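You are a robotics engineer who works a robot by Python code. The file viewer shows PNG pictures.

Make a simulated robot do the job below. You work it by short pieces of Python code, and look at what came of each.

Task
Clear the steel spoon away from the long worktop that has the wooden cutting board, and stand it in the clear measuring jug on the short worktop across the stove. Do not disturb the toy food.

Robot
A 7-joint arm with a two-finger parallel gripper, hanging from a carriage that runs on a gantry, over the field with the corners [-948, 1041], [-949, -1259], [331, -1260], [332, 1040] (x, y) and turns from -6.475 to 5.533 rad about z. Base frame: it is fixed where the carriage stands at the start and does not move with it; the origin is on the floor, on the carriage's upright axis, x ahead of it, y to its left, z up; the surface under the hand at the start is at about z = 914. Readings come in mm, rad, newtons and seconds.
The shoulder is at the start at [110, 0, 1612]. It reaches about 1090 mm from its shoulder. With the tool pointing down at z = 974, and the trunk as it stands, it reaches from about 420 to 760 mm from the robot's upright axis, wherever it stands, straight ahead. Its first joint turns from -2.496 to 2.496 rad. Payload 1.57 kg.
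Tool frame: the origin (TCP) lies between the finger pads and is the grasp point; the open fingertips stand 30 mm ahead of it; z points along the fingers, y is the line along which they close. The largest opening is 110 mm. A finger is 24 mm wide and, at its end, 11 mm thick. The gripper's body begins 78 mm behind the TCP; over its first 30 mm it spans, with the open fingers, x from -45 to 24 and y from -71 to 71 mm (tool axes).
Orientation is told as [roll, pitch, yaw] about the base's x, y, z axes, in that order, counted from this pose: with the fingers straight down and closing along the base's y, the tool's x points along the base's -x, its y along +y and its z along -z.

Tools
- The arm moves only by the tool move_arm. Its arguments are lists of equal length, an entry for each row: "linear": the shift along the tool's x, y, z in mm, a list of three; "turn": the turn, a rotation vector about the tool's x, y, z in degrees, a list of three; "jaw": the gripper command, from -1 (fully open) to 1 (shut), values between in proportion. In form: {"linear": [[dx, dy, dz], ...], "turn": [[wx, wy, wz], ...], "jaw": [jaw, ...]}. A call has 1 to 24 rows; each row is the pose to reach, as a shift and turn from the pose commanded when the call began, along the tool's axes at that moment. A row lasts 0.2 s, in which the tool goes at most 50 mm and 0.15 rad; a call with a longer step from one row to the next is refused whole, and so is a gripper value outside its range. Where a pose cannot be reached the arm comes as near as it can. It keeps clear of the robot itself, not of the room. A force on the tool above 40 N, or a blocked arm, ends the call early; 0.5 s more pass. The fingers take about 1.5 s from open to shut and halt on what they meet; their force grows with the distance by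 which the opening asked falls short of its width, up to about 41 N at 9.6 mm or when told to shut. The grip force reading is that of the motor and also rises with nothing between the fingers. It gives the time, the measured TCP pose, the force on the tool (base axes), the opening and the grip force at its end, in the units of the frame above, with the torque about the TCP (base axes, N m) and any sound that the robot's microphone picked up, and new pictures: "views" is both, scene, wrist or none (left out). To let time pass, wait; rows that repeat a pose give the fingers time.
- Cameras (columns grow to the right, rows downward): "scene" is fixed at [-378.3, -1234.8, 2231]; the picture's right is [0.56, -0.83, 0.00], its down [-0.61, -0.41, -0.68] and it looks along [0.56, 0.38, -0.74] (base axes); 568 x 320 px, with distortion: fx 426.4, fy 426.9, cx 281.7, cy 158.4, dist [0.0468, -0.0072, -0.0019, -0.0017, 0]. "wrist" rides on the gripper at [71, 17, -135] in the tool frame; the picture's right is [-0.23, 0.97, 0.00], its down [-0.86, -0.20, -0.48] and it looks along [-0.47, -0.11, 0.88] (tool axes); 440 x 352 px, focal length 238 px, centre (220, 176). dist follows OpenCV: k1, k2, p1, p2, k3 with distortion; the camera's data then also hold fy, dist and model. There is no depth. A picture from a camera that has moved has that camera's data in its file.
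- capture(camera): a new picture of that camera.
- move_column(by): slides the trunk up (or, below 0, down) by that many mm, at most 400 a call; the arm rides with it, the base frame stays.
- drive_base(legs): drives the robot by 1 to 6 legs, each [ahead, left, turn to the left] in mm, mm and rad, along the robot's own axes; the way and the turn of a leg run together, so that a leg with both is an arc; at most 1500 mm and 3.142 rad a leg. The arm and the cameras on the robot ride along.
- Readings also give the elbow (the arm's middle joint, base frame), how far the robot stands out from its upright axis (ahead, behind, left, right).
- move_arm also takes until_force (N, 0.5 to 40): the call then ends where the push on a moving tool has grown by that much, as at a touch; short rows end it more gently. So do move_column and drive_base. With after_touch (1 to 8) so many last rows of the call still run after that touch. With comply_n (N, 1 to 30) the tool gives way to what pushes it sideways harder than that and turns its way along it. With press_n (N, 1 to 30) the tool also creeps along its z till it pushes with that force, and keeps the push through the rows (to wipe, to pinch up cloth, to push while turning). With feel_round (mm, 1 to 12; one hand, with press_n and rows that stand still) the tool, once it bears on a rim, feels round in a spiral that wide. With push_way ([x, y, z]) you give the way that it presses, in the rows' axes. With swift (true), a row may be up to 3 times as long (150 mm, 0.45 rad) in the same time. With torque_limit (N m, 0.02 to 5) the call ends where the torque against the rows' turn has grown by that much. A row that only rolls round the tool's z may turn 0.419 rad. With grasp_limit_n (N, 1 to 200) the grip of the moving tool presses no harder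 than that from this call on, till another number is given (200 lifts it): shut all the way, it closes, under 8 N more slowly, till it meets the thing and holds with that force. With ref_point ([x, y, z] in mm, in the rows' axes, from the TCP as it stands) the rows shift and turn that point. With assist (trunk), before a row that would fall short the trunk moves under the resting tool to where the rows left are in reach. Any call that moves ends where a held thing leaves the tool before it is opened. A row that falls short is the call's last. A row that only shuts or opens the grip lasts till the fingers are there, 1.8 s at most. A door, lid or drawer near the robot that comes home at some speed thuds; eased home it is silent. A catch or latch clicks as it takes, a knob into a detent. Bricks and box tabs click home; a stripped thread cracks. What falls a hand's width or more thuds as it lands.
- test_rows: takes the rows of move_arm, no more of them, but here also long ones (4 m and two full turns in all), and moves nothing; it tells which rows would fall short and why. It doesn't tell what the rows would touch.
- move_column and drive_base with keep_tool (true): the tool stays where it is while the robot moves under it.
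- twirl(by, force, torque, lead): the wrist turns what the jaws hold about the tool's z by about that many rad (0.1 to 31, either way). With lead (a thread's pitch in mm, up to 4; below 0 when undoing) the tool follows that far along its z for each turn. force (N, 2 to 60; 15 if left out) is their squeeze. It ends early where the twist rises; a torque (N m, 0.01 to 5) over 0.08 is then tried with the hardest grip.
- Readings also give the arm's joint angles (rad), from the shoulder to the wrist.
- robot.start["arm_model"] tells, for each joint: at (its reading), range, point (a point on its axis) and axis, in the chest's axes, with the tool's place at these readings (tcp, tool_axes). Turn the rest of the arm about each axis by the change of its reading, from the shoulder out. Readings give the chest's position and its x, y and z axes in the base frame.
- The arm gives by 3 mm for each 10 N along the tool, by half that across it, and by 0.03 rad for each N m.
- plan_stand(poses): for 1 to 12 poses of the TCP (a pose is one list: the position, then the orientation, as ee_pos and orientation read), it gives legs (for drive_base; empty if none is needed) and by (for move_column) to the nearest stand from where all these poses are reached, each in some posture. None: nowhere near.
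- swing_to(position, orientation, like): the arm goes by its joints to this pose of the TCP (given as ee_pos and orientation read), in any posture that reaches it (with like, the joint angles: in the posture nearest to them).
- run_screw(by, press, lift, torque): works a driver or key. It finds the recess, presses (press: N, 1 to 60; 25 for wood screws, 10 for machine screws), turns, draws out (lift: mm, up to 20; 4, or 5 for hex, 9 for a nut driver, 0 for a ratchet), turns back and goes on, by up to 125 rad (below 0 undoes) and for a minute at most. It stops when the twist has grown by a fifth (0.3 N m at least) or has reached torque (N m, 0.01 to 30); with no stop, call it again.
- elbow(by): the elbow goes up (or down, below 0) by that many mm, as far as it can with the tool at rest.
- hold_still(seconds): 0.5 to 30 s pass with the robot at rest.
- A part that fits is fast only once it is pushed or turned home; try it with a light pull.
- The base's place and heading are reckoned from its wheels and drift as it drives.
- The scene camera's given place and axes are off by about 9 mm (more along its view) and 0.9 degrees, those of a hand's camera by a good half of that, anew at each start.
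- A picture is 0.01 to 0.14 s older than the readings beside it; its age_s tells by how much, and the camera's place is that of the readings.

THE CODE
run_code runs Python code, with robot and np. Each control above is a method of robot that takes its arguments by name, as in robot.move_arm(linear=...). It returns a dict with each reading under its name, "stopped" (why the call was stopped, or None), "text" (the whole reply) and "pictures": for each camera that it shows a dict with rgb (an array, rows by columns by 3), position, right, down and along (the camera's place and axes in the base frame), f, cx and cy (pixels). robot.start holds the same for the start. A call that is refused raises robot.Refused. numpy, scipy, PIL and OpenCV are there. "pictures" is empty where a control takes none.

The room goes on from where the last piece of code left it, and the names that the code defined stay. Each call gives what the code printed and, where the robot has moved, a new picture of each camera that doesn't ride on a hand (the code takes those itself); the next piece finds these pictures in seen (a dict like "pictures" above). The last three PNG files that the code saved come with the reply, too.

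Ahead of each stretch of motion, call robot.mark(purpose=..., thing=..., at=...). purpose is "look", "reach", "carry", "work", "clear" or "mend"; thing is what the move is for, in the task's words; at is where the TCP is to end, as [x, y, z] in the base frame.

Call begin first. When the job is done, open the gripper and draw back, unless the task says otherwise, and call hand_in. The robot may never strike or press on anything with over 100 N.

Request:
begin()

```text
The code runs in /workdir/runs/start0.
time_s: 0.0
ee_pos: [639.4, -350.8, 1099.7]
orientation: [0.001, -0.001, -0.002]
force: [0.0, 0.7, 0.7]
torque: [0.0, 0.0, -0.01]
gripper_width: 110.1
gripper_force: 0.0
joint angles: [-0.15, 0.51, 0.492, 0.0, 0.033, -0.517, -0.836]
elbow: [495.3, -193.0, 1424.1]
trunk travel left (down, up): [-545.0, 50.0]
robot x, y, heading: [-0.4, -1.5, 0.003]
stands out: [706.0, 140.0, 125.0, 421.0]
chest position: [-0.0, 0.8, 1526.5]
chest axes: [[1.0, 0.0, 0.0], [0.0, 1.0, 0.0], [0.0, 0.0, 1.0]]
at 0 s; pictures: scene
```

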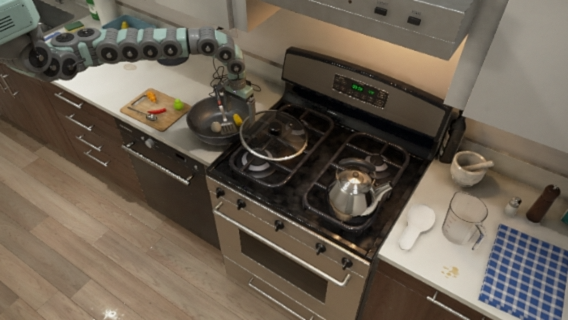

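```python
from PIL import Image
import cv2
print(robot.start.keys())
print(robot.start['arm_model'])
s=robot.capture(camera='scene'); w=robot.capture(camera='wrist')
print(s['text']); print(w['text'])
S=s['pictures']['scene']; W=w['pictures']['wrist']
print({k:v for k,v in S.items() if k!='rgb'}); print({k:v for k,v in W.items() if k!='rgb'})
def save(p,name,sc=3,box=None):
    im=Image.fromarray(p['rgb'] if isinstance(p,dict) else p)
    if box: im=im.crop(box)
    im.resize((int(im.width*sc),int(im.height*sc)),Image.BICUBIC).save(name)
save(S,'s.png',3); save(W,'w.png',3); save(S,'s2.png',8,(100,50,260,170))
```

```text
dict_keys(['stopped', 'text', 'time_s', 'ee_pos', 'orientation', 'force', 'torque', 'gripper_width', 'gripper_force', 'joint angles', 'elbow', 'trunk travel left (down, up)', 'robot x, y, heading', 'stands out', 'chest position', 'chest axes', 'pictures', 'arm_model'])
{'at': [-0.14957, 0.51033, 0.49253, 0.00052, 0.03334, -0.51697, -0.83619], 'range': [[-2.46091, 2.46091], [-0.41888, 0.64577], [-0.62832, 0.62832], [-0.29671, 0.64577], [-2.86234, 2.86234], [-0.68068, 0.68068], [-3.00197, 3.00197]], 'point': [[110.0, 0.0, 85.0], [196.4, 13.0, -90.9], [322.1, 0.8, -95.8], [496.7, -192.5, -101.3], [540.4, -240.8, -102.6], [639.1, -350.1, -193.8], [639.1, -350.1, -253.8]], 'axis': [[0.0, 0.0, -1.0], [0.447, -2.9665, 0.0], [-0.0791, -0.0119, -1.9984], [-2.9643, -2.6824, 0.1333], [0.6704, -0.7418, -0.0199], [-2.2258, -2.0115, 0.0001], [-0.0001, 0.0, -1.0]], 'slides': [False, False, False, False, False, False, False], 'tcp': [639.1, -350.1, -426.8], 'tool_axes': [[-1.0, -0.0002, 0.0001], [-0.0002, 1.0, 0.0], [-0.0001, 0.0, -1.0]]}
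taken
taken
{'position': array([ -378.3, -1234.8,  2231. ]), 'right': array([ 0.5621, -0.8271,  0.    ]), 'down': array([-0.6087, -0.4136, -0.6771]), 'along': array([ 0.56  ,  0.3806, -0.7359]), 'f': 426.4, 'cx': 281.7, 'cy': 158.4, 'fy': 426.9, 'dist': array([ 0.0468, -0.0072, -0.0019, -0.0017,  0.    ]), 'model': 'radial', 'age_s': 0.043}
{'position': array([ 567., -334., 1235.]), 'right': array([2.274e-01, 9.738e-01, 6.000e-04]), 'down': array([ 0.8546, -0.1998,  0.4792]), 'along': array([ 0.4668, -0.1085, -0.8777]), 'f': 237.9, 'cx': 220.0, 'cy': 176.0, 'age_s': 0.025}
at 0 s; pictures: s.png, w.png, s2.png
```

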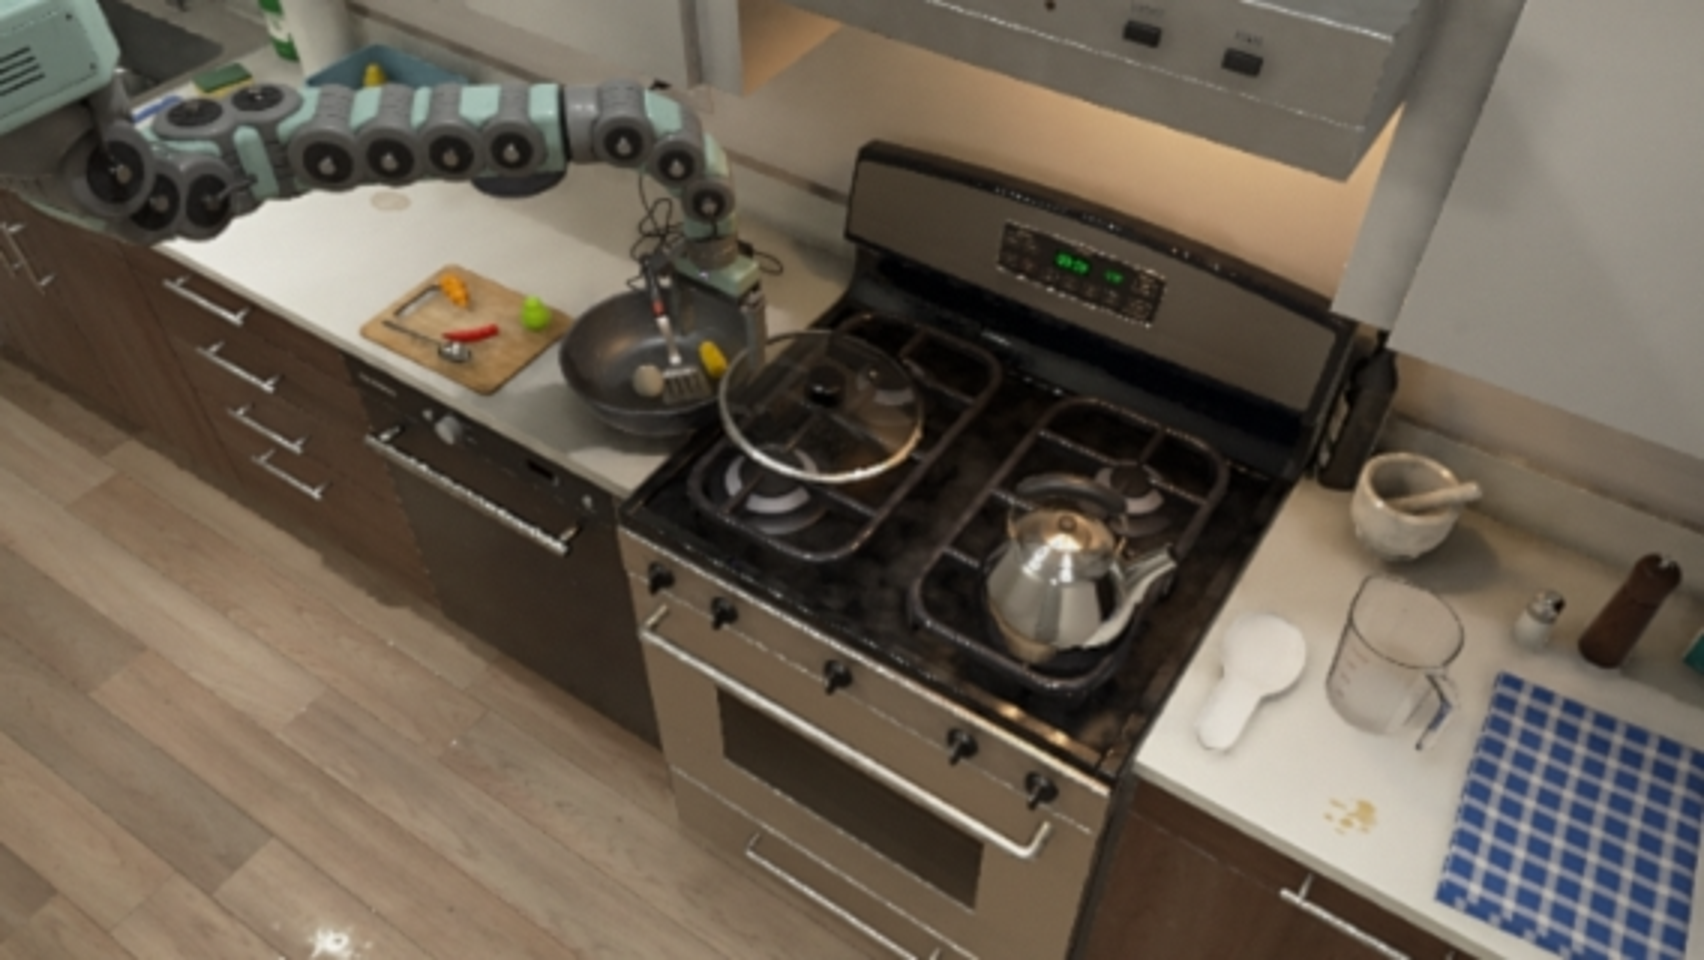

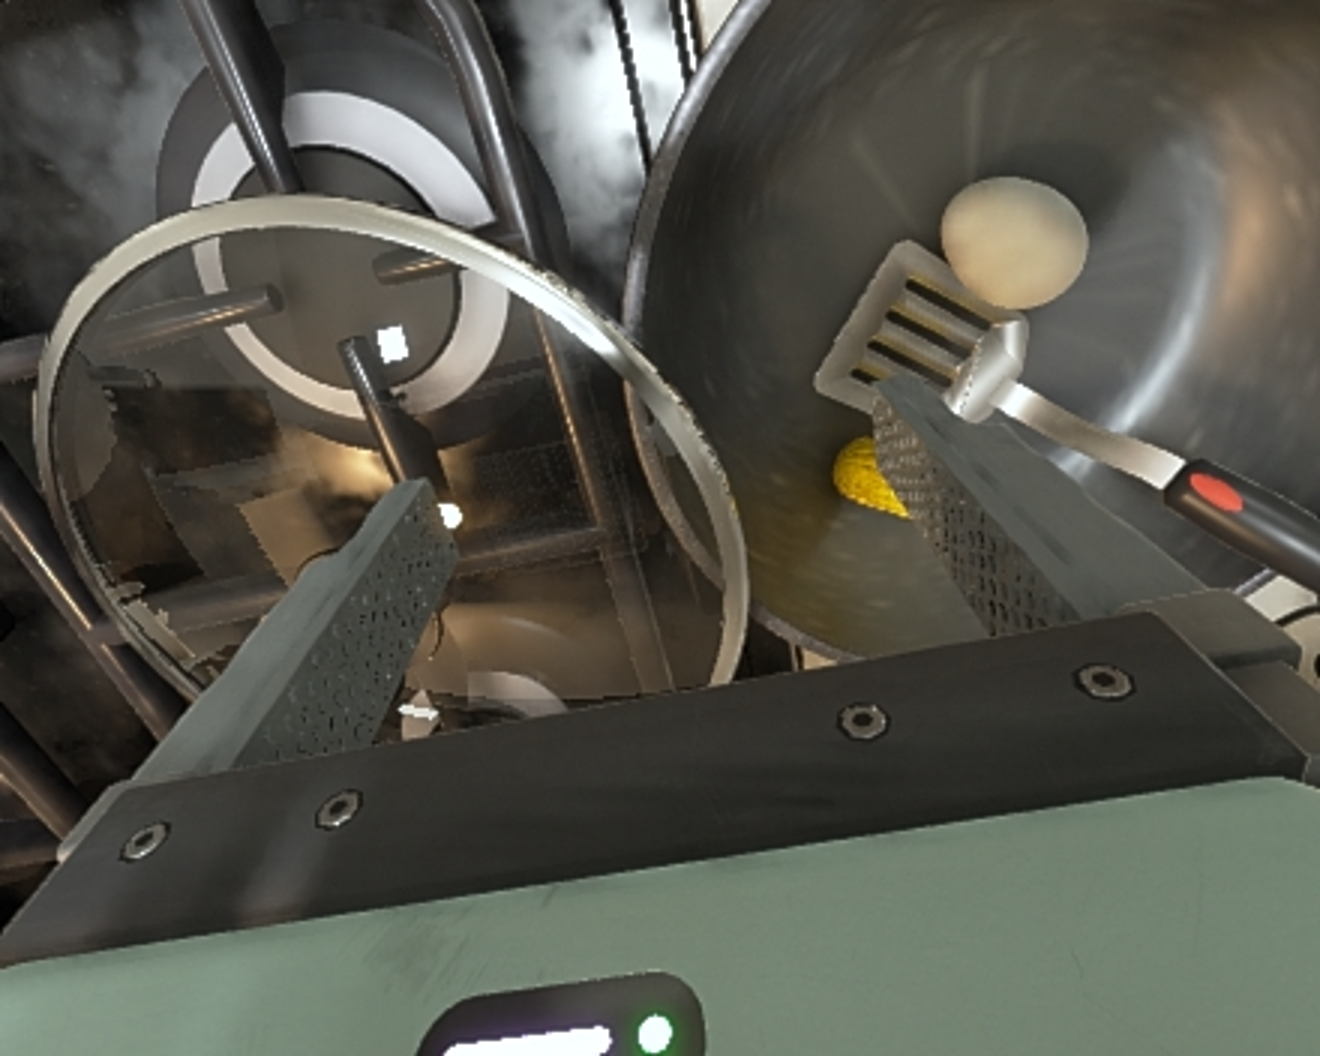

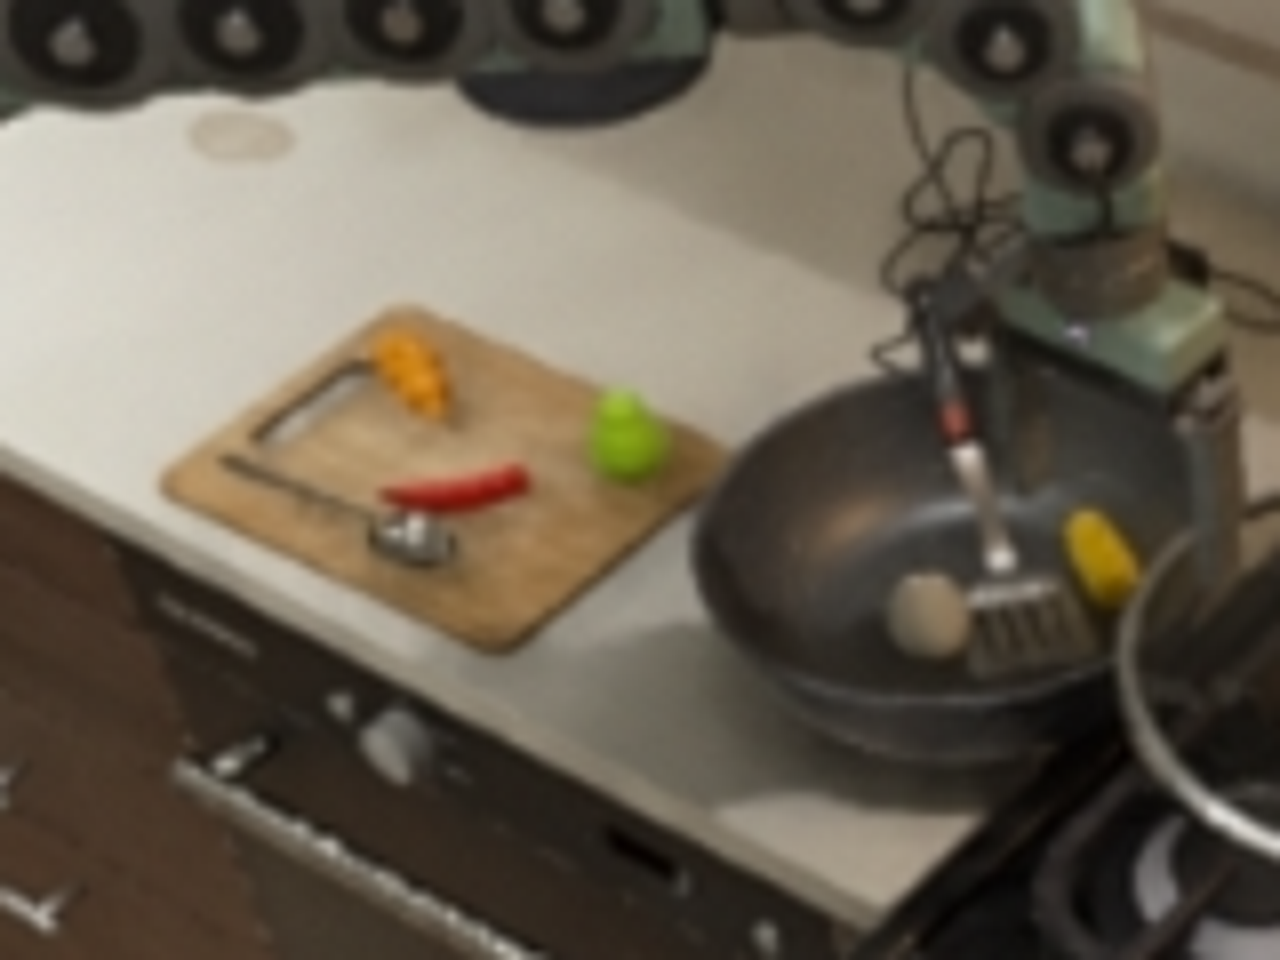

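```python
def ray(p,u,v):
    if 'dist' in p:
        K=np.array([[p['f'],0,p['cx']],[0,p['fy'],p['cy']],[0,0,1]])
        x,y=cv2.undistortPoints(np.array([[[u,v]]],float),K,np.array(p['dist'],float))[0,0]
    else:
        x=(u-p['cx'])/p['f']; y=(v-p['cy'])/p['f']
    d=p['along']+x*p['right']+y*p['down']
    return d/np.linalg.norm(d)
def atz(p,u,v,z):
    d=ray(p,u,v); o=p['position']; return o+d*(z-o[2])/d[2]
def proj(p,P):
    d=np.array(P,float)-p['position']; x=d@p['right']/(d@p['along']); y=d@p['down']/(d@p['along'])
    if 'dist' in p:
        k1,k2,p1,p2,k3=p['dist']; r2=x*x+y*y; c=1+k1*r2+k2*r2*r2+k3*r2**3
        x,y=x*c+2*p1*x*y+p2*(r2+2*x*x), y*c+p1*(r2+2*y*y)+2*p2*x*y
        return np.array([p['cx']+p['f']*x,p['cy']+p['fy']*y])
    return np.array([p['cx']+p['f']*x,p['cy']+p['f']*y])
np.set_printoptions(precision=1,suppress=True)
for n,(u,v,z) in dict(handle=(127.7,107.5,930),neck=(146,114.5,930),bowl=(151.5,117.3,930),tip=(157,119,930),chil0=(147.7,112,935),chil1=(166,110,935),b1=(120,110.5,926),b2=(162,131.7,926),b3=(192,107,926),b4=(151,88,926),edge=(100,105.5,914),edge2=(208,165,914),edge3=(380,255,914),edge4=(495,318,914),jugb=(458,230,914),kettle=(352,200,950),mortar=(468,178,914),mill=(534,216,914)).items():
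    print(n,atz(S,u,v,z))
# average frames for less noise
fr=[robot.capture(camera='scene')['pictures']['scene']['rgb'].astype(float) for _ in range(8)]
A=np.mean(fr,0).clip(0,255).astype(np.uint8); S0=dict(S); S0['rgb']=A
save(A,'j.png',10,(410,160,520,270)); save(A,'sp.png',16,(115,85,195,135))
print(proj(S,[639.4,-350.8-55,1070]),proj(S,[639.4,-350.8+55,1070]))
```

```text
handle [475.7 204.  930. ]
neck [488.8  99.9 930. ]
bowl [489.3  65.7 930. ]
tip [495.1  37.3 930. ]
chil0 [501.8 101.  935. ]
chil1 [558.7  42.8 935. ]
b1 [444.  221.2 926. ]
b2 [450.8 -36.4 926. ]
b3 [648.5 -32.2 926. ]
b4 [641.5 225.9 926. ]
edge [423.4 337.3 914. ]
edge2 [ 422.1 -322.8  914. ]
edge3 [  439.4 -1091.1   914. ]
edge4 [  440.2 -1476.4   914. ]
jugb [  691.2 -1278.8   914. ]
kettle [ 569.5 -908.9  950. ]
mortar [  954.3 -1230.6   914. ]
mill [  907.7 -1486.8   914. ]
[253.8 115.1] [232.6 105.1]
at 0 s; pictures: j.png, sp.png
```

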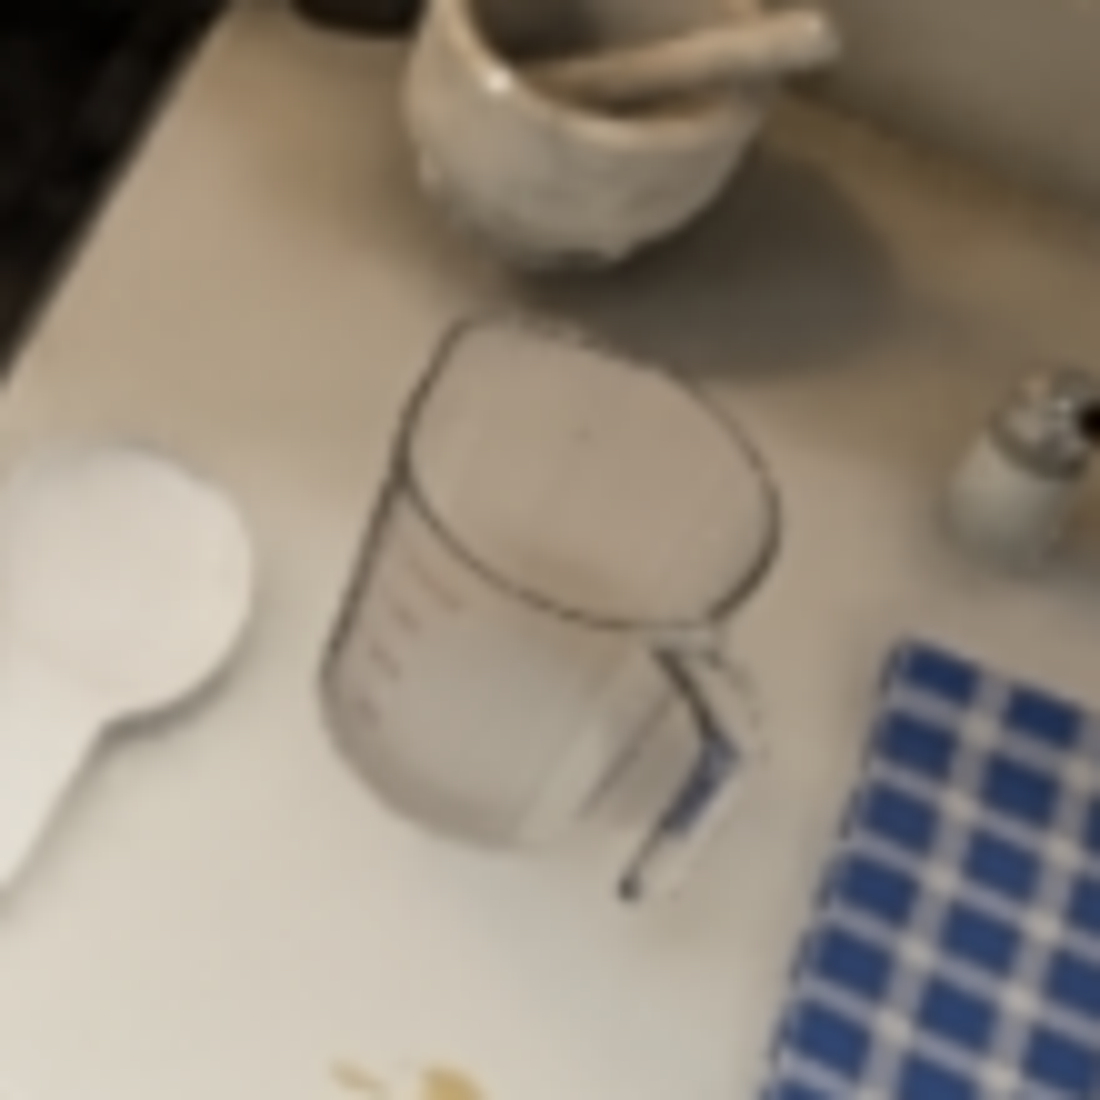

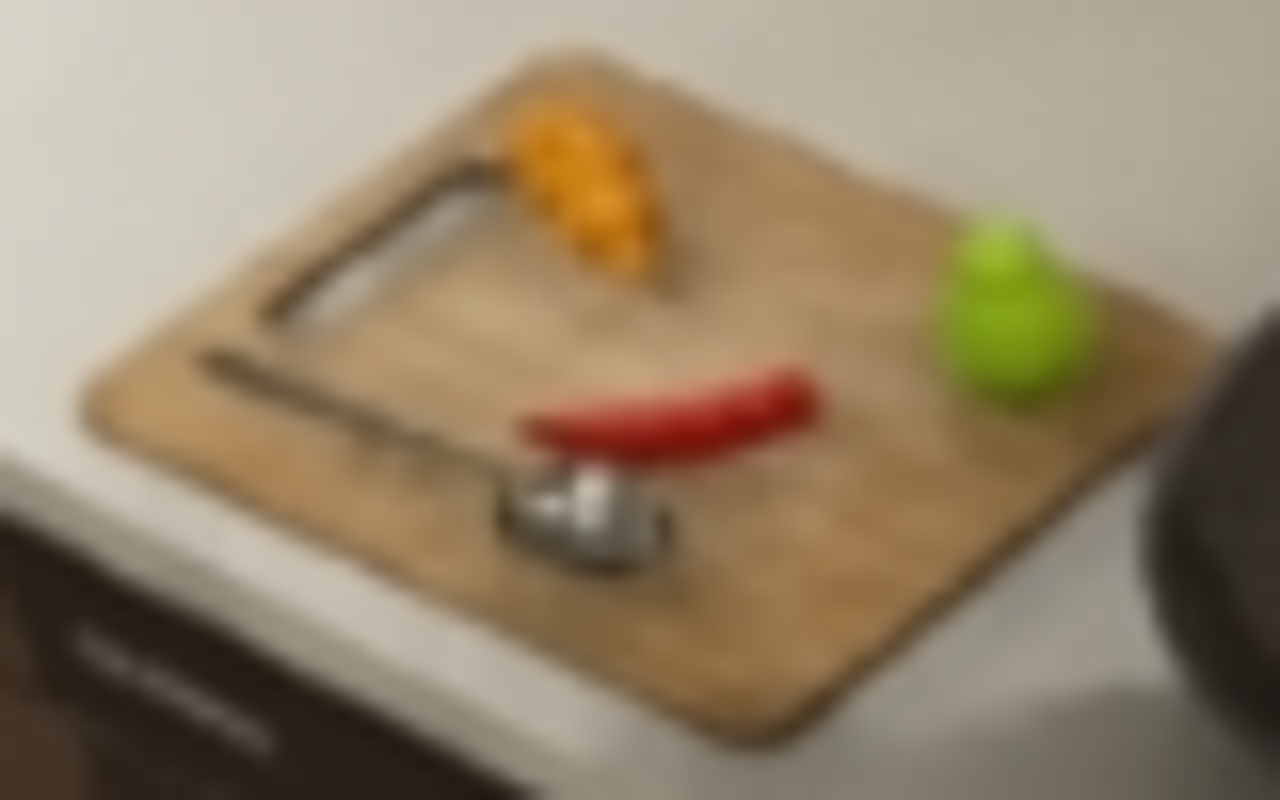

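```python
from scipy.optimize import least_squares
def big(pts,x0,y0,sc): return [((x+.5)/sc-.5+x0,(y+.5)/sc-.5+y0) for x,y in pts]
rim=big([(404,450),(412,495),(450,550),(520,598),(580,620),(650,627),(720,610),(765,565),(778,520),(755,455),(700,392)],410,160,10)
base=big([(325,690),(335,745),(380,800),(440,835),(510,848),(560,835)],410,160,10)
def circ(P):
    r=least_squares(lambda q:np.hypot(P[:,0]-q[0],P[:,1]-q[1])-q[2],[*P[:,:2].mean(0),50]); return r.x,np.std(r.fun)
print('base',circ(np.array([atz(S,u,v,916) for u,v in base])))
for z in range(1000,1100,10): print(z,circ(np.array([atz(S,u,v,z) for u,v in rim])))
# hood / cabinets
for n,(u,v) in dict(hoodlow=(449,60),hoodup=(455,43),cabL=(243,31),cabL2=(233,28),cabR=(444,104),cabR2=(463,110)).items():
    d=ray(S,u,v);o=S['position']
    print(n,[ (o+d*(x-o[0])/d[0]).round() for x in (550,600,650,750)])
```

```text
base (array([  675.4, -1276.5,    48.4]), np.float64(0.20776999880103797))
1000 (array([  733.9, -1274.2,    62.9]), np.float64(0.681287937030287))
1010 (array([  724.9, -1273.8,    62.4]), np.float64(0.6757535102469527))
1020 (array([  715.9, -1273.5,    61.9]), np.float64(0.6702190834636649))
1030 (array([  706.8, -1273.2,    61.4]), np.float64(0.6646846566802375))
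1040 (array([  697.8, -1272.9,    60.9]), np.float64(0.6591502298969644))
1050 (array([  688.8, -1272.6,    60.4]), np.float64(0.6536158031135917))
1060 (array([  679.7, -1272.2,    59.9]), np.float64(0.648081376330252))
1070 (array([  670.7, -1271.9,    59.4]), np.float64(0.6425469495468654))
1080 (array([  661.7, -1271.6,    58.9]), np.float64(0.6370125227635365))
1090 (array([  652.6, -1271.3,    58.3]), np.float64(0.6314780959801766))
hoodlow [array([  550., -1080.,  1643.]), array([  600., -1072.,  1611.]), array([  650., -1063.,  1579.]), array([  750., -1047.,  1516.])]
hoodup [array([  550., -1080.,  1688.]), array([  600., -1072.,  1659.]), array([  650., -1064.,  1630.]), array([  750., -1047.,  1571.])]
cabL [array([ 550., -457., 1511.]), array([ 600., -416., 1472.]), array([ 650., -374., 1433.]), array([ 750., -290., 1356.])]
cabL2 [array([ 550., -417., 1508.]), array([ 600., -373., 1469.]), array([ 650., -329., 1430.]), array([ 750., -241., 1352.])]
cabR [array([  550., -1104.,  1520.]), array([  600., -1097.,  1482.]), array([  650., -1090.,  1444.]), array([  750., -1076.,  1367.])]
cabR2 [array([  550., -1151.,  1523.]), array([  600., -1147.,  1485.]), array([  650., -1142.,  1447.]), array([  750., -1133.,  1371.])]
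at 0 s; pictures: none, as the robot has not moved
```

```python
from scipy.spatial.transform import Rotation as Rot, Slerp
def tri(obs):
    A_=np.zeros((3,3));b=np.zeros(3)
    for p,u,v in obs:
        d=ray(p,u,v);M=np.eye(3)-np.outer(d,d);A_+=M;b+=M@p['position']
    X=np.linalg.solve(A_,b)
    return X,[ (proj(p,X)-[u,v]).round(1) for p,u,v in obs]
print('reddot',tri([(W,1215/3,490/3),(S,99.5+955/8,49.5+425/8)]))
print('egg',tri([(W,1014/3,242/3),(S,99.5+928/8,49.5+615/8)]))
print('neck',tri([(W,1005/3,395/3),(S,99.5+1002/8,49.5+572/8)]))
print('burner',tri([(W,350/3,255/3),(S,766/3,483/3)]))
for z in (1030,1050,1070,1090): print('spat end',atz(S,99.5+925/8,49.5+290/8,z))
for z in (1100,1130,1160,1190): print('kettle handle',atz(S,357,161,z))
print('kettle base',atz(S,351,203,960))
print('spout',atz(S,457.5,191,1065),'handle',atz(S,483,235,1055))
R0=np.diag([-1.,1,-1])
def Rof(o): return Rot.from_euler('xyz',o).as_matrix()@R0
def oof(R): return Rot.from_matrix(R@R0.T).as_euler('xyz')
def Ryp(yaw,pitch): return Rof([0,np.radians(pitch),np.radians(yaw)])
np.set_printoptions(precision=3,suppress=True)
Rg=Ryp(96,35); print(Rg)
Rj=Ryp(0,-35); print(Rj)
print(robot.plan_stand(poses=[[475,238,1021,*oof(Rg)],[478,190,955,*oof(Rg)],[478,150,1200,*oof(Rg)]])['text'])
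print(robot.plan_stand(poses=[[700,-1274,1235,*oof(Rj)],[700,-1274,1065,*oof(Rj)]])['text'])
```

```text
reddot (array([854.3, -10.4, 798.6]), [array([ 2.6, -1.2]), array([0.9, 0.2])])
egg (array([ 641.8, -180.6,  885.5]), [array([ 3.7, -2.9]), array([1.2, 0.2])])
neck (array([ 724.4, -169.5,  853.9]), [array([ 4.4, -5.1]), array([ 2.1, -0.3])])
burner (array([ 570. , -468.8,  902.4]), [array([ 2.3, -9.3]), array([ 2.6, -1.3])])
spat end [ 734.9 -114.8 1030. ]
spat end [ 716.4 -133.4 1050. ]
spat end [ 697.8 -152.1 1070. ]
spat end [ 679.3 -170.7 1090. ]
kettle handle [ 623.4 -880.1 1100. ]
kettle handle [ 596.9 -889.5 1130. ]
kettle handle [ 570.3 -898.9 1160. ]
kettle handle [ 543.7 -908.4 1190. ]
kettle base [ 547.8 -914.9  960. ]
spout [  723.4 -1220.1  1065. ] handle [  602.9 -1345.3  1055. ]
[[ 0.086 -0.995  0.06 ]
 [-0.815 -0.105 -0.57 ]
 [ 0.574  0.    -0.819]]
[[-0.819  0.     0.574]
 [ 0.     1.     0.   ]
 [-0.574  0.    -0.819]]
legs: [[0.0, 75.0, 0.0]]
by: 0.0
legs: [[225.0, -750.0, 0.0]]
by: 0.0
at 0 s; pictures: scene
```

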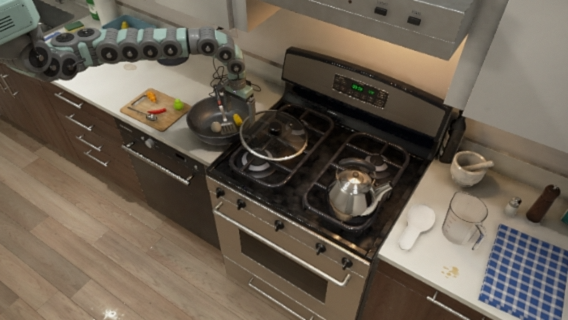

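```python
from PIL import ImageDraw
def overlay(p,name,box,sc,pts=(),lines=(),gamma=1.0):
    a=(255*(p['rgb']/255.)**gamma).astype(np.uint8)
    im=Image.fromarray(a).crop(box); im=im.resize((int(im.width*sc),int(im.height*sc)),Image.BICUBIC); d=ImageDraw.Draw(im)
    f=lambda P:tuple((proj(p,P)+.5-box[:2])*sc-.5)
    for P in pts:
        x,y=f(P); d.ellipse([x-3,y-3,x+3,y+3],outline=(255,0,255))
    for L in lines: d.line([f(P) for P in L],fill=(0,255,255))
    im.save(name)
p0=np.array(robot.start['ee_pos']);Rs=Rof(robot.start['orientation'])
T=lambda q:p0+Rs@np.array(q,float)
L=[[T([x,y,z]) for x,y in ((-45,-71),(24,-71),(24,71),(-45,71),(-45,-71))] for z in (-78,-108)]
for sg in (-1,1):
    L+= [[T([-12,sg*55,-78]),T([-12,sg*55,30]),T([12,sg*55,30]),T([12,sg*55,-78])],[T([-12,sg*55,30]),T([-12,sg*66,30]),T([12,sg*66,30]),T([12,sg*55,30])]]
overlay(S0,'g.png',(190,30,290,140),10,[T([71,17,-135]),T([0,0,-173]),T([0,0,-233])],L,0.6)
overlay(W,'gw.png',(0,0,440,352),3,[T([0,0,0])],L[2:],0.8)
```

```text
at 0 s; pictures: g.png, gw.png
```

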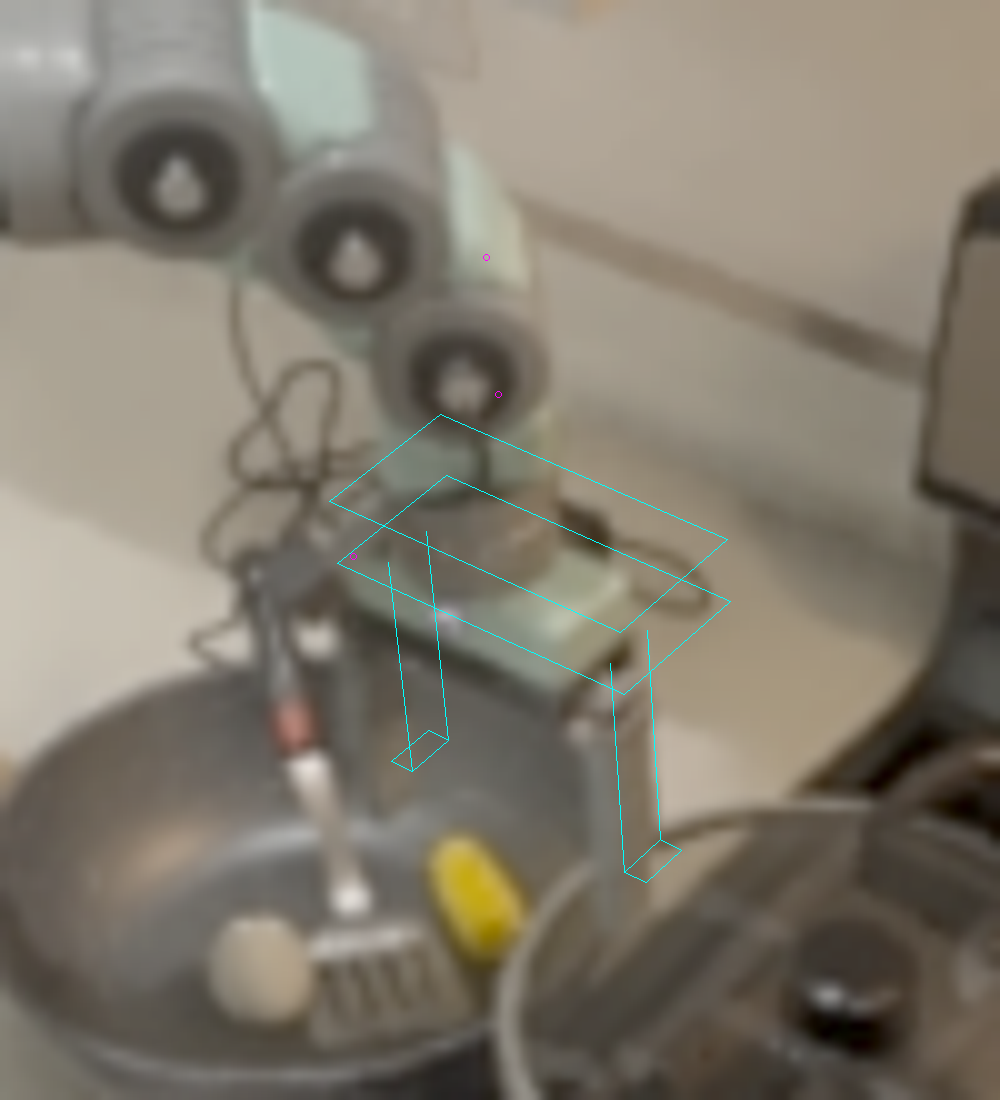

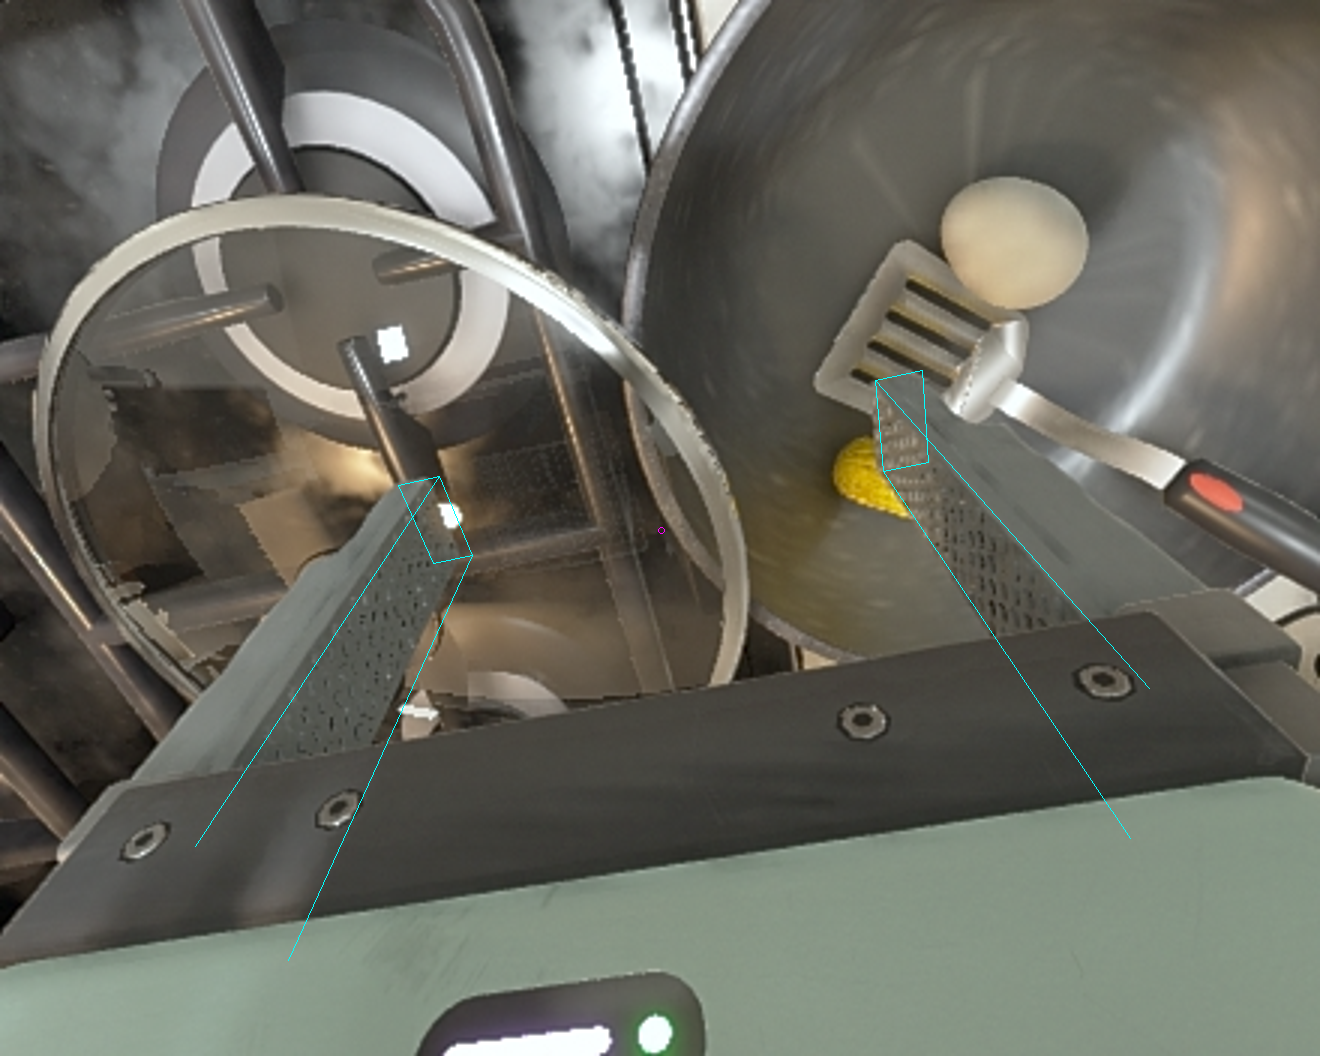

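```python
def adj(p,w,t=(0,0,0)):
    q=dict(p);M=Rot.from_rotvec(w).as_matrix()
    for k in ('right','down','along'): q[k]=M@p[k]
    q['position']=p['position']+np.array(t); return q
edgepx=[(100,105.5),(208,165),(380,255),(495,318)]
def res(x):
    q=adj(S0,x[:3],x[3:6]);r=[]
    r+=list((proj(q,T([0,-58,30]))-[251.0,121.7])/0.8)+list((proj(q,T([0,58,30]))-[228,110.2])/1.2)
    r+=[(atz(q,u,v,914)[0]-x[6])/4 for u,v in edgepx]
    return r+list(x[:3]/0.012)+list(x[3:6]/7)
r=least_squares(res,[0,0,0,0,0,0,450]);print(r.x,r.fun)
calS=r.x[:6]; Sc=adj(S0,calS[:3],calS[3:6])
np.set_printoptions(precision=1,suppress=True)
for n,(u,v,z) in dict(handle=(127.2,107.2,930),neck=(146,114.5,935),bowl=(151,117,930),tip=(156.3,118.5,935),chil0=(147.2,111.4,935),chil1=(166,109.5,935)).items(): print(n,atz(Sc,u,v,z))
print('base',circ(np.array([atz(Sc,u,v,916) for u,v in base])))
for z in range(1050,1090,10): print(z,circ(np.array([atz(Sc,u,v,z) for u,v in rim])))
print('reddot',tri([(W,1215/3,490/3),(Sc,99.5+955/8,49.5+425/8)]))
print('egg',tri([(W,1014/3,242/3),(Sc,99.5+928/8,49.5+615/8)]))
print('neck',tri([(W,1005/3,395/3),(Sc,99.5+1002/8,49.5+572/8)]))
print('burner',tri([(W,350/3,255/3),(Sc,766/3,483/3)]))
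for z in (1000,1030,1050,1070): print('spat end',atz(Sc,99.5+925/8,49.5+290/8,z), atz(Sc,99.5+955/8,49.5+425/8,z), atz(W,1215/3,490/3,z))
for z in (1100,1130,1160,1190): print('kettle handle',atz(Sc,357,161,z))
print('kettle base',atz(Sc,351,203,960))
for n,(u,v) in dict(hoodlow=(449,60),hoodup=(455,43),cabL=(243,31),cabL2=(233,28),cabR=(444,104),cabR2=(463,110)).items():
    d=ray(Sc,u,v);o=Sc['position']
    print(n,[ (o+d*(x-o[0])/d[0]).round() for x in (550,600,650,750,800)])
```

```text
[  0.005  -0.011  -0.008   2.179   0.17    1.401 461.742] [-0.194 -0.503  0.407  0.525  0.701 -1.458  0.821 -0.064  0.385 -0.949
 -0.668  0.311  0.024  0.2  ]
handle [516.6 226.8 930. ]
neck [525.1 112.  935. ]
bowl [528.9  85.8 930. ]
tip [531.5  53.6 935. ]
chil0 [543.7 123.4 935. ]
chil1 [602.   61.9 935. ]
base (array([  702.5, -1279.3,    48.8]), np.float64(0.2226451550079878))
1050 (array([  716.3, -1276.1,    61.3]), np.float64(0.8132104016668179))
1060 (array([  707.1, -1275.7,    60.8]), np.float64(0.8063327805402477))
1070 (array([  697.8, -1275.4,    60.3]), np.float64(0.7994551594136775))
1080 (array([  688.6, -1275. ,    59.8]), np.float64(0.7925775382870954))
reddot (array([ 729.8, -155.4,  989.6]), [array([-0.6,  0.3]), array([-0.1, -0. ])])
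egg (array([ 630.8, -212.2,  947.8]), [array([-0.2,  0.2]), array([-0.1, -0. ])])
neck (array([ 701. , -205.6,  924.5]), [array([ 0.1, -0.1]), array([ 0., -0.])])
burner (array([ 578.9, -468. ,  922.1]), [array([ 0.1, -0.2]), array([ 0.1, -0. ])])
spat end [ 807.   -71.5 1000. ] [ 720.7 -165.  1000. ] [ 722.7 -162.3 1000. ]
spat end [ 778.2  -99.8 1030. ] [ 694.  -191.1 1030. ] [ 702.8 -184.3 1030. ]
spat end [ 759.  -118.7 1050. ] [ 676.2 -208.4 1050. ] [ 689.6 -198.9 1050. ]
spat end [ 739.8 -137.6 1070. ] [ 658.4 -225.8 1070. ] [ 676.3 -213.5 1070. ]
kettle handle [ 654.5 -878.3 1100. ]
kettle handle [ 627.2 -887.7 1130. ]
kettle handle [ 599.9 -897.2 1160. ]
kettle handle [ 572.5 -906.6 1190. ]
kettle base [ 577. -913.  960.]
hoodlow [array([  550., -1086.,  1662.]), array([  600., -1078.,  1631.]), array([  650., -1070.,  1600.]), array([  750., -1054.,  1538.]), array([  800., -1046.,  1508.])]
hoodup [array([  550., -1087.,  1706.]), array([  600., -1079.,  1678.]), array([  650., -1071.,  1649.]), array([  750., -1055.,  1593.]), array([  800., -1047.,  1564.])]
cabL [array([ 550., -475., 1539.]), array([ 600., -434., 1501.]), array([ 650., -393., 1464.]), array([ 750., -311., 1389.]), array([ 800., -270., 1352.])]
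cabL2 [array([ 550., -436., 1536.]), array([ 600., -393., 1499.]), array([ 650., -349., 1461.]), array([ 750., -263., 1386.]), array([ 800., -220., 1348.])]
cabR [array([  550., -1109.,  1541.]), array([  600., -1103.,  1504.]), array([  650., -1096.,  1467.]), array([  750., -1082.,  1392.]), array([  800., -1076.,  1355.])]
cabR2 [array([  550., -1156.,  1544.]), array([  600., -1152.,  1507.]), array([  650., -1148.,  1469.]), array([  750., -1140.,  1395.]), array([  800., -1135.,  1358.])]
at 0 s; pictures: none, as the robot has not moved
```

```python
from scipy.interpolate import CubicSpline
cmd=dict(p=np.array(robot.start['ee_pos'],float),R=R0.copy(),jaw=-1.0)
def rows(poses,frm=None):
    p,R=frm if frm else (cmd['p'],cmd['R'])
    lin=[(R.T@(np.array(P)-p)).round(2).tolist() for P,_ in poses]
    tr=[np.degrees(Rot.from_matrix(R.T@Q).as_rotvec()).round(3).tolist() for _,Q in poses]
    return lin,tr
def ease(n,a=0.25):
    t=np.linspace(0,1,1001);v=np.minimum(1,np.minimum(t,1-t)/a+0.12);s=np.cumsum(v);s=(s-s[0])/(s[-1]-s[0])
    return np.interp(np.arange(1,n+1)/n,t,s)
def bez(C,t):
    C=[np.array(c,float) for c in C]
    while len(C)>1: C=[(1-t)*a+t*b for a,b in zip(C,C[1:])]
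    return C[0]
def path(C,Ra,Rb,n,r0=0,r1=1,a=0.25):
    tt=np.linspace(0,1,300);P=np.array([bez(C,t) for t in tt]);L=np.r_[0,np.cumsum(np.linalg.norm(np.diff(P,axis=0),axis=1))]
    sl=Slerp([0,1],Rot.from_matrix([Ra,Rb]));out=[]
    for s_ in ease(n,a):
        out.append((bez(C,np.interp(s_*L[-1],L,tt)),sl(float(np.clip((s_-r0)/(r1-r0),0,1))).as_matrix()))
    return out
def steps(poses):
    Q=[(cmd['p'],cmd['R'])]+poses
    return max(np.linalg.norm(a[0]-b[0]) for a,b in zip(Q,Q[1:])),max(Rot.from_matrix(a[1].T@b[1]).magnitude() for a,b in zip(Q,Q[1:]))
def test(poses):
    lin,tr=rows(poses); r=robot.test_rows(linear=lin,turn=tr,jaw=[cmd['jaw']]*len(lin)); print(r['text']); return r
def go(poses,jaw=None,**kw):
    lin,tr=rows(poses)
    if jaw is None: jaw=cmd['jaw']
    if np.isscalar(jaw): jaw=[jaw]*len(lin)
    r=robot.move_arm(linear=lin,turn=tr,jaw=[float(j) for j in jaw],**kw); print(r['text'])
    if r['stopped']: cmd.update(p=np.array(r['ee_pos'],float),R=Rof(r['orientation']))
    else: cmd.update(p=np.array(poses[-1][0],float),R=poses[-1][1])
    cmd['jaw']=float(jaw[-1]); return r
Rg=Ryp(95,35); G=np.array([518,205,958.]); Pre=G-80*Rg[:,2]
P1=path([cmd['p'],[590,-150,1135],[520,150,1130],Pre],R0,Rg,20)
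print(Pre,steps(P1))
r=test(P1+[(G,Rg),(G+[0,0,100],Rg),(np.array([470,0,1220.]),Rg)]); print(r)
```

```text
[ 514.   250.7 1023.5] (np.float64(39.473108564832), 0.10796876896753554)
would fall short: row 5, 6, 7, 8, 9, 10, 11, 12, 13, 14, 15, 16, 17, 18, 19, 20, 21, 22, 23 (row 5: joint 3, 6 at its end (1 is at the shoulder); short by 41.0 mm and 0.105 rad; another posture of the arm reaches the last pose; with assist the robot looks for a place from which the rows are in reach)
{'stopped': None, 'text': 'would fall short: row 5, 6, 7, 8, 9, 10, 11, 12, 13, 14, 15, 16, 17, 18, 19, 20, 21, 22, 23 (row 5: joint 3, 6 at its end (1 is at the shoulder); short by 41.0 mm and 0.105 rad; another posture of the arm reaches the last pose; with assist the robot looks for a place from which the rows are in reach)', 'would fall short': 'row 5, 6, 7, 8, 9, 10, 11, 12, 13, 14, 15, 16, 17, 18, 19, 20, 21, 22, 23 (row 5: joint 3, 6 at its end (1 is at the shoulder); short by 41.0 mm and 0.105 rad; another posture of the arm reaches the last pose; with assist the robot looks for a place from which the rows are in reach)', 'pictures': {}}
at 0 s; pictures: scene
```

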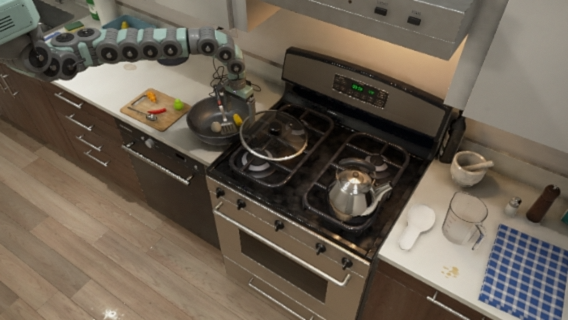

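```python
AM=robot.start['arm_model']; LIM=np.array(AM['range']); q0=np.array(AM['at'])
def rx(a): c,s=np.cos(a),np.sin(a); return np.array([[1,0,0],[0,c,-s],[0,s,c]])
def ry(a): c,s=np.cos(a),np.sin(a); return np.array([[c,0,s],[0,1,0],[-s,0,c]])
def rz(a): c,s=np.cos(a),np.sin(a); return np.array([[c,-s,0],[s,c,0],[0,0,1]])
def fk(q,base=(0,0,0),h=1526.5,Rt=None):
    R=rz(base[2]); p=np.array([base[0],base[1],h])+R@np.array([110.,0,0]); pts=[p]; R=R@rz(-q[0])
    for M,n,last in ((ry(-q[1]),3,65),(rx(-q[2]),2,65),(ry(-q[3]),4,65),(rz(-q[4]),1,60),(ry(-q[5]),3,60),(rz(-q[6]),1,173)):
        for i in range(n):
            R=R@M; p=p-R[:,2]*(last if i==n-1 else 65); pts.append(p)
    return p,R@(RT if Rt is None else Rt),np.array(pts)
p,R,pts=fk(q0,h=0,Rt=np.eye(3)); RT=R.T@np.array(AM['tool_axes']).T
np.set_printoptions(precision=2,suppress=True)
print(p,RT,pts)
SC=np.array([1,3,2,4,1,3,1.])
def ik(P,Rr,qi,base=(0,0,0),h=1526.5,w=1.0):
    def f(q):
        p,R,_=fk(q,base,h); return np.r_[p-P,300*Rot.from_matrix(R@Rr.T).as_rotvec(),w*(q-qi)*SC]
    r=least_squares(f,np.clip(qi,LIM[:,0]+1e-4,LIM[:,1]-1e-4),bounds=(LIM[:,0],LIM[:,1])); return r.x,np.linalg.norm(r.fun[:6])
def follow(poses,qi,base=(0,0,0),h=1526.5,pr=False):
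    worst=0;mm=1;tot=0
    for P,Rr in poses:
        q,e=ik(P,Rr,qi,base,h); worst=max(worst,e); m=(np.minimum(q-LIM[:,0],LIM[:,1]-q)/(LIM[:,1]-LIM[:,0])).min(); mm=min(mm,m); tot+=np.linalg.norm((q-qi)*SC); qi=q
        if pr: print(P.round(),q,round(e,1))
    return qi,round(worst,1),round(mm,3),round(tot,2)
print(follow(P1,q0,pr=True))
```

```text
[ 638.73 -349.97 -426.33] [[-1.  0. -0.]
 [ 0.  1. -0.]
 [ 0. -0. -1.]] [[ 110.      0.      0.  ]
 [ 141.4     4.73  -56.72]
 [ 196.19   12.99  -90.7 ]
 [ 260.41   22.67  -93.29]
 [ 321.58    0.8   -95.57]
 [ 365.15  -47.41  -97.  ]
 [ 408.73  -95.62  -98.39]
 [ 452.31 -143.83  -99.75]
 [ 495.89 -192.04 -101.08]
 [ 539.47 -240.25 -102.38]
 [ 579.69 -284.75 -103.57]
 [ 617.15 -326.18 -136.82]
 [ 638.7  -350.   -193.33]
 [ 638.71 -349.99 -253.33]
 [ 638.73 -349.97 -426.33]]
[ 637. -342. 1101.] [-0.2   0.51  0.51  0.    0.02 -0.52 -0.85] 0.0
[ 633. -326. 1104.] [-0.3   0.51  0.56  0.    0.01 -0.52 -0.89] 0.0
[ 628. -303. 1107.] [-0.44  0.51  0.62  0.   -0.02 -0.52 -0.93] 0.0
[ 620. -271. 1111.] [-0.42  0.65  0.63 -0.12 -0.47 -0.42 -0.87] 8.7
[ 611. -234. 1115.] [-0.5   0.65  0.63 -0.12 -0.52 -0.43 -0.87] 24.9
[ 602. -196. 1117.] [-0.58  0.65  0.63 -0.12 -0.57 -0.44 -0.86] 39.2
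[ 593. -157. 1119.] [-0.67  0.65  0.63 -0.12 -0.62 -0.45 -0.85] 51.2
[ 584. -119. 1119.] [-0.76  0.65  0.63 -0.13 -0.67 -0.46 -0.83] 60.6
[ 575.  -80. 1119.] [-0.86  0.65  0.63 -0.14 -0.72 -0.46 -0.81] 67.0
[ 567.  -42. 1117.] [-0.95  0.65  0.63 -0.15 -0.76 -0.46 -0.78] 70.1
[ 558.   -3. 1114.] [-1.05  0.65  0.63 -0.16 -0.8  -0.46 -0.75] 69.9
[ 550.   35. 1109.] [-1.14  0.65  0.63 -0.17 -0.83 -0.46 -0.72] 66.2
[ 542.   73. 1103.] [-1.24  0.65  0.63 -0.18 -0.86 -0.46 -0.7 ] 59.0
[ 535.  111. 1094.] [-1.32  0.65  0.63 -0.19 -0.89 -0.45 -0.68] 48.5
[ 528.  148. 1083.] [-1.4   0.65  0.63 -0.2  -0.91 -0.44 -0.67] 34.6
[ 522.  184. 1069.] [-1.47  0.65  0.63 -0.21 -0.94 -0.43 -0.66] 17.9
[ 518.  212. 1054.] [-1.52  0.65  0.63 -0.22 -0.97 -0.41 -0.66] 1.8
[ 516.  232. 1040.] [-1.49  0.62  0.56 -0.22 -0.86 -0.41 -0.69] 0.0
[ 514.  245. 1030.] [-1.46  0.59  0.5  -0.22 -0.77 -0.41 -0.72] 0.0
[ 514.  251. 1024.] [-1.45  0.58  0.47 -0.21 -0.73 -0.41 -0.73] 0.0
(array([-1.45,  0.58,  0.47, -0.21, -0.73, -0.41, -0.73]), np.float64(70.1), np.float64(0.0), np.float64(3.05))
at 0 s; pictures: none, as the robot has not moved
```

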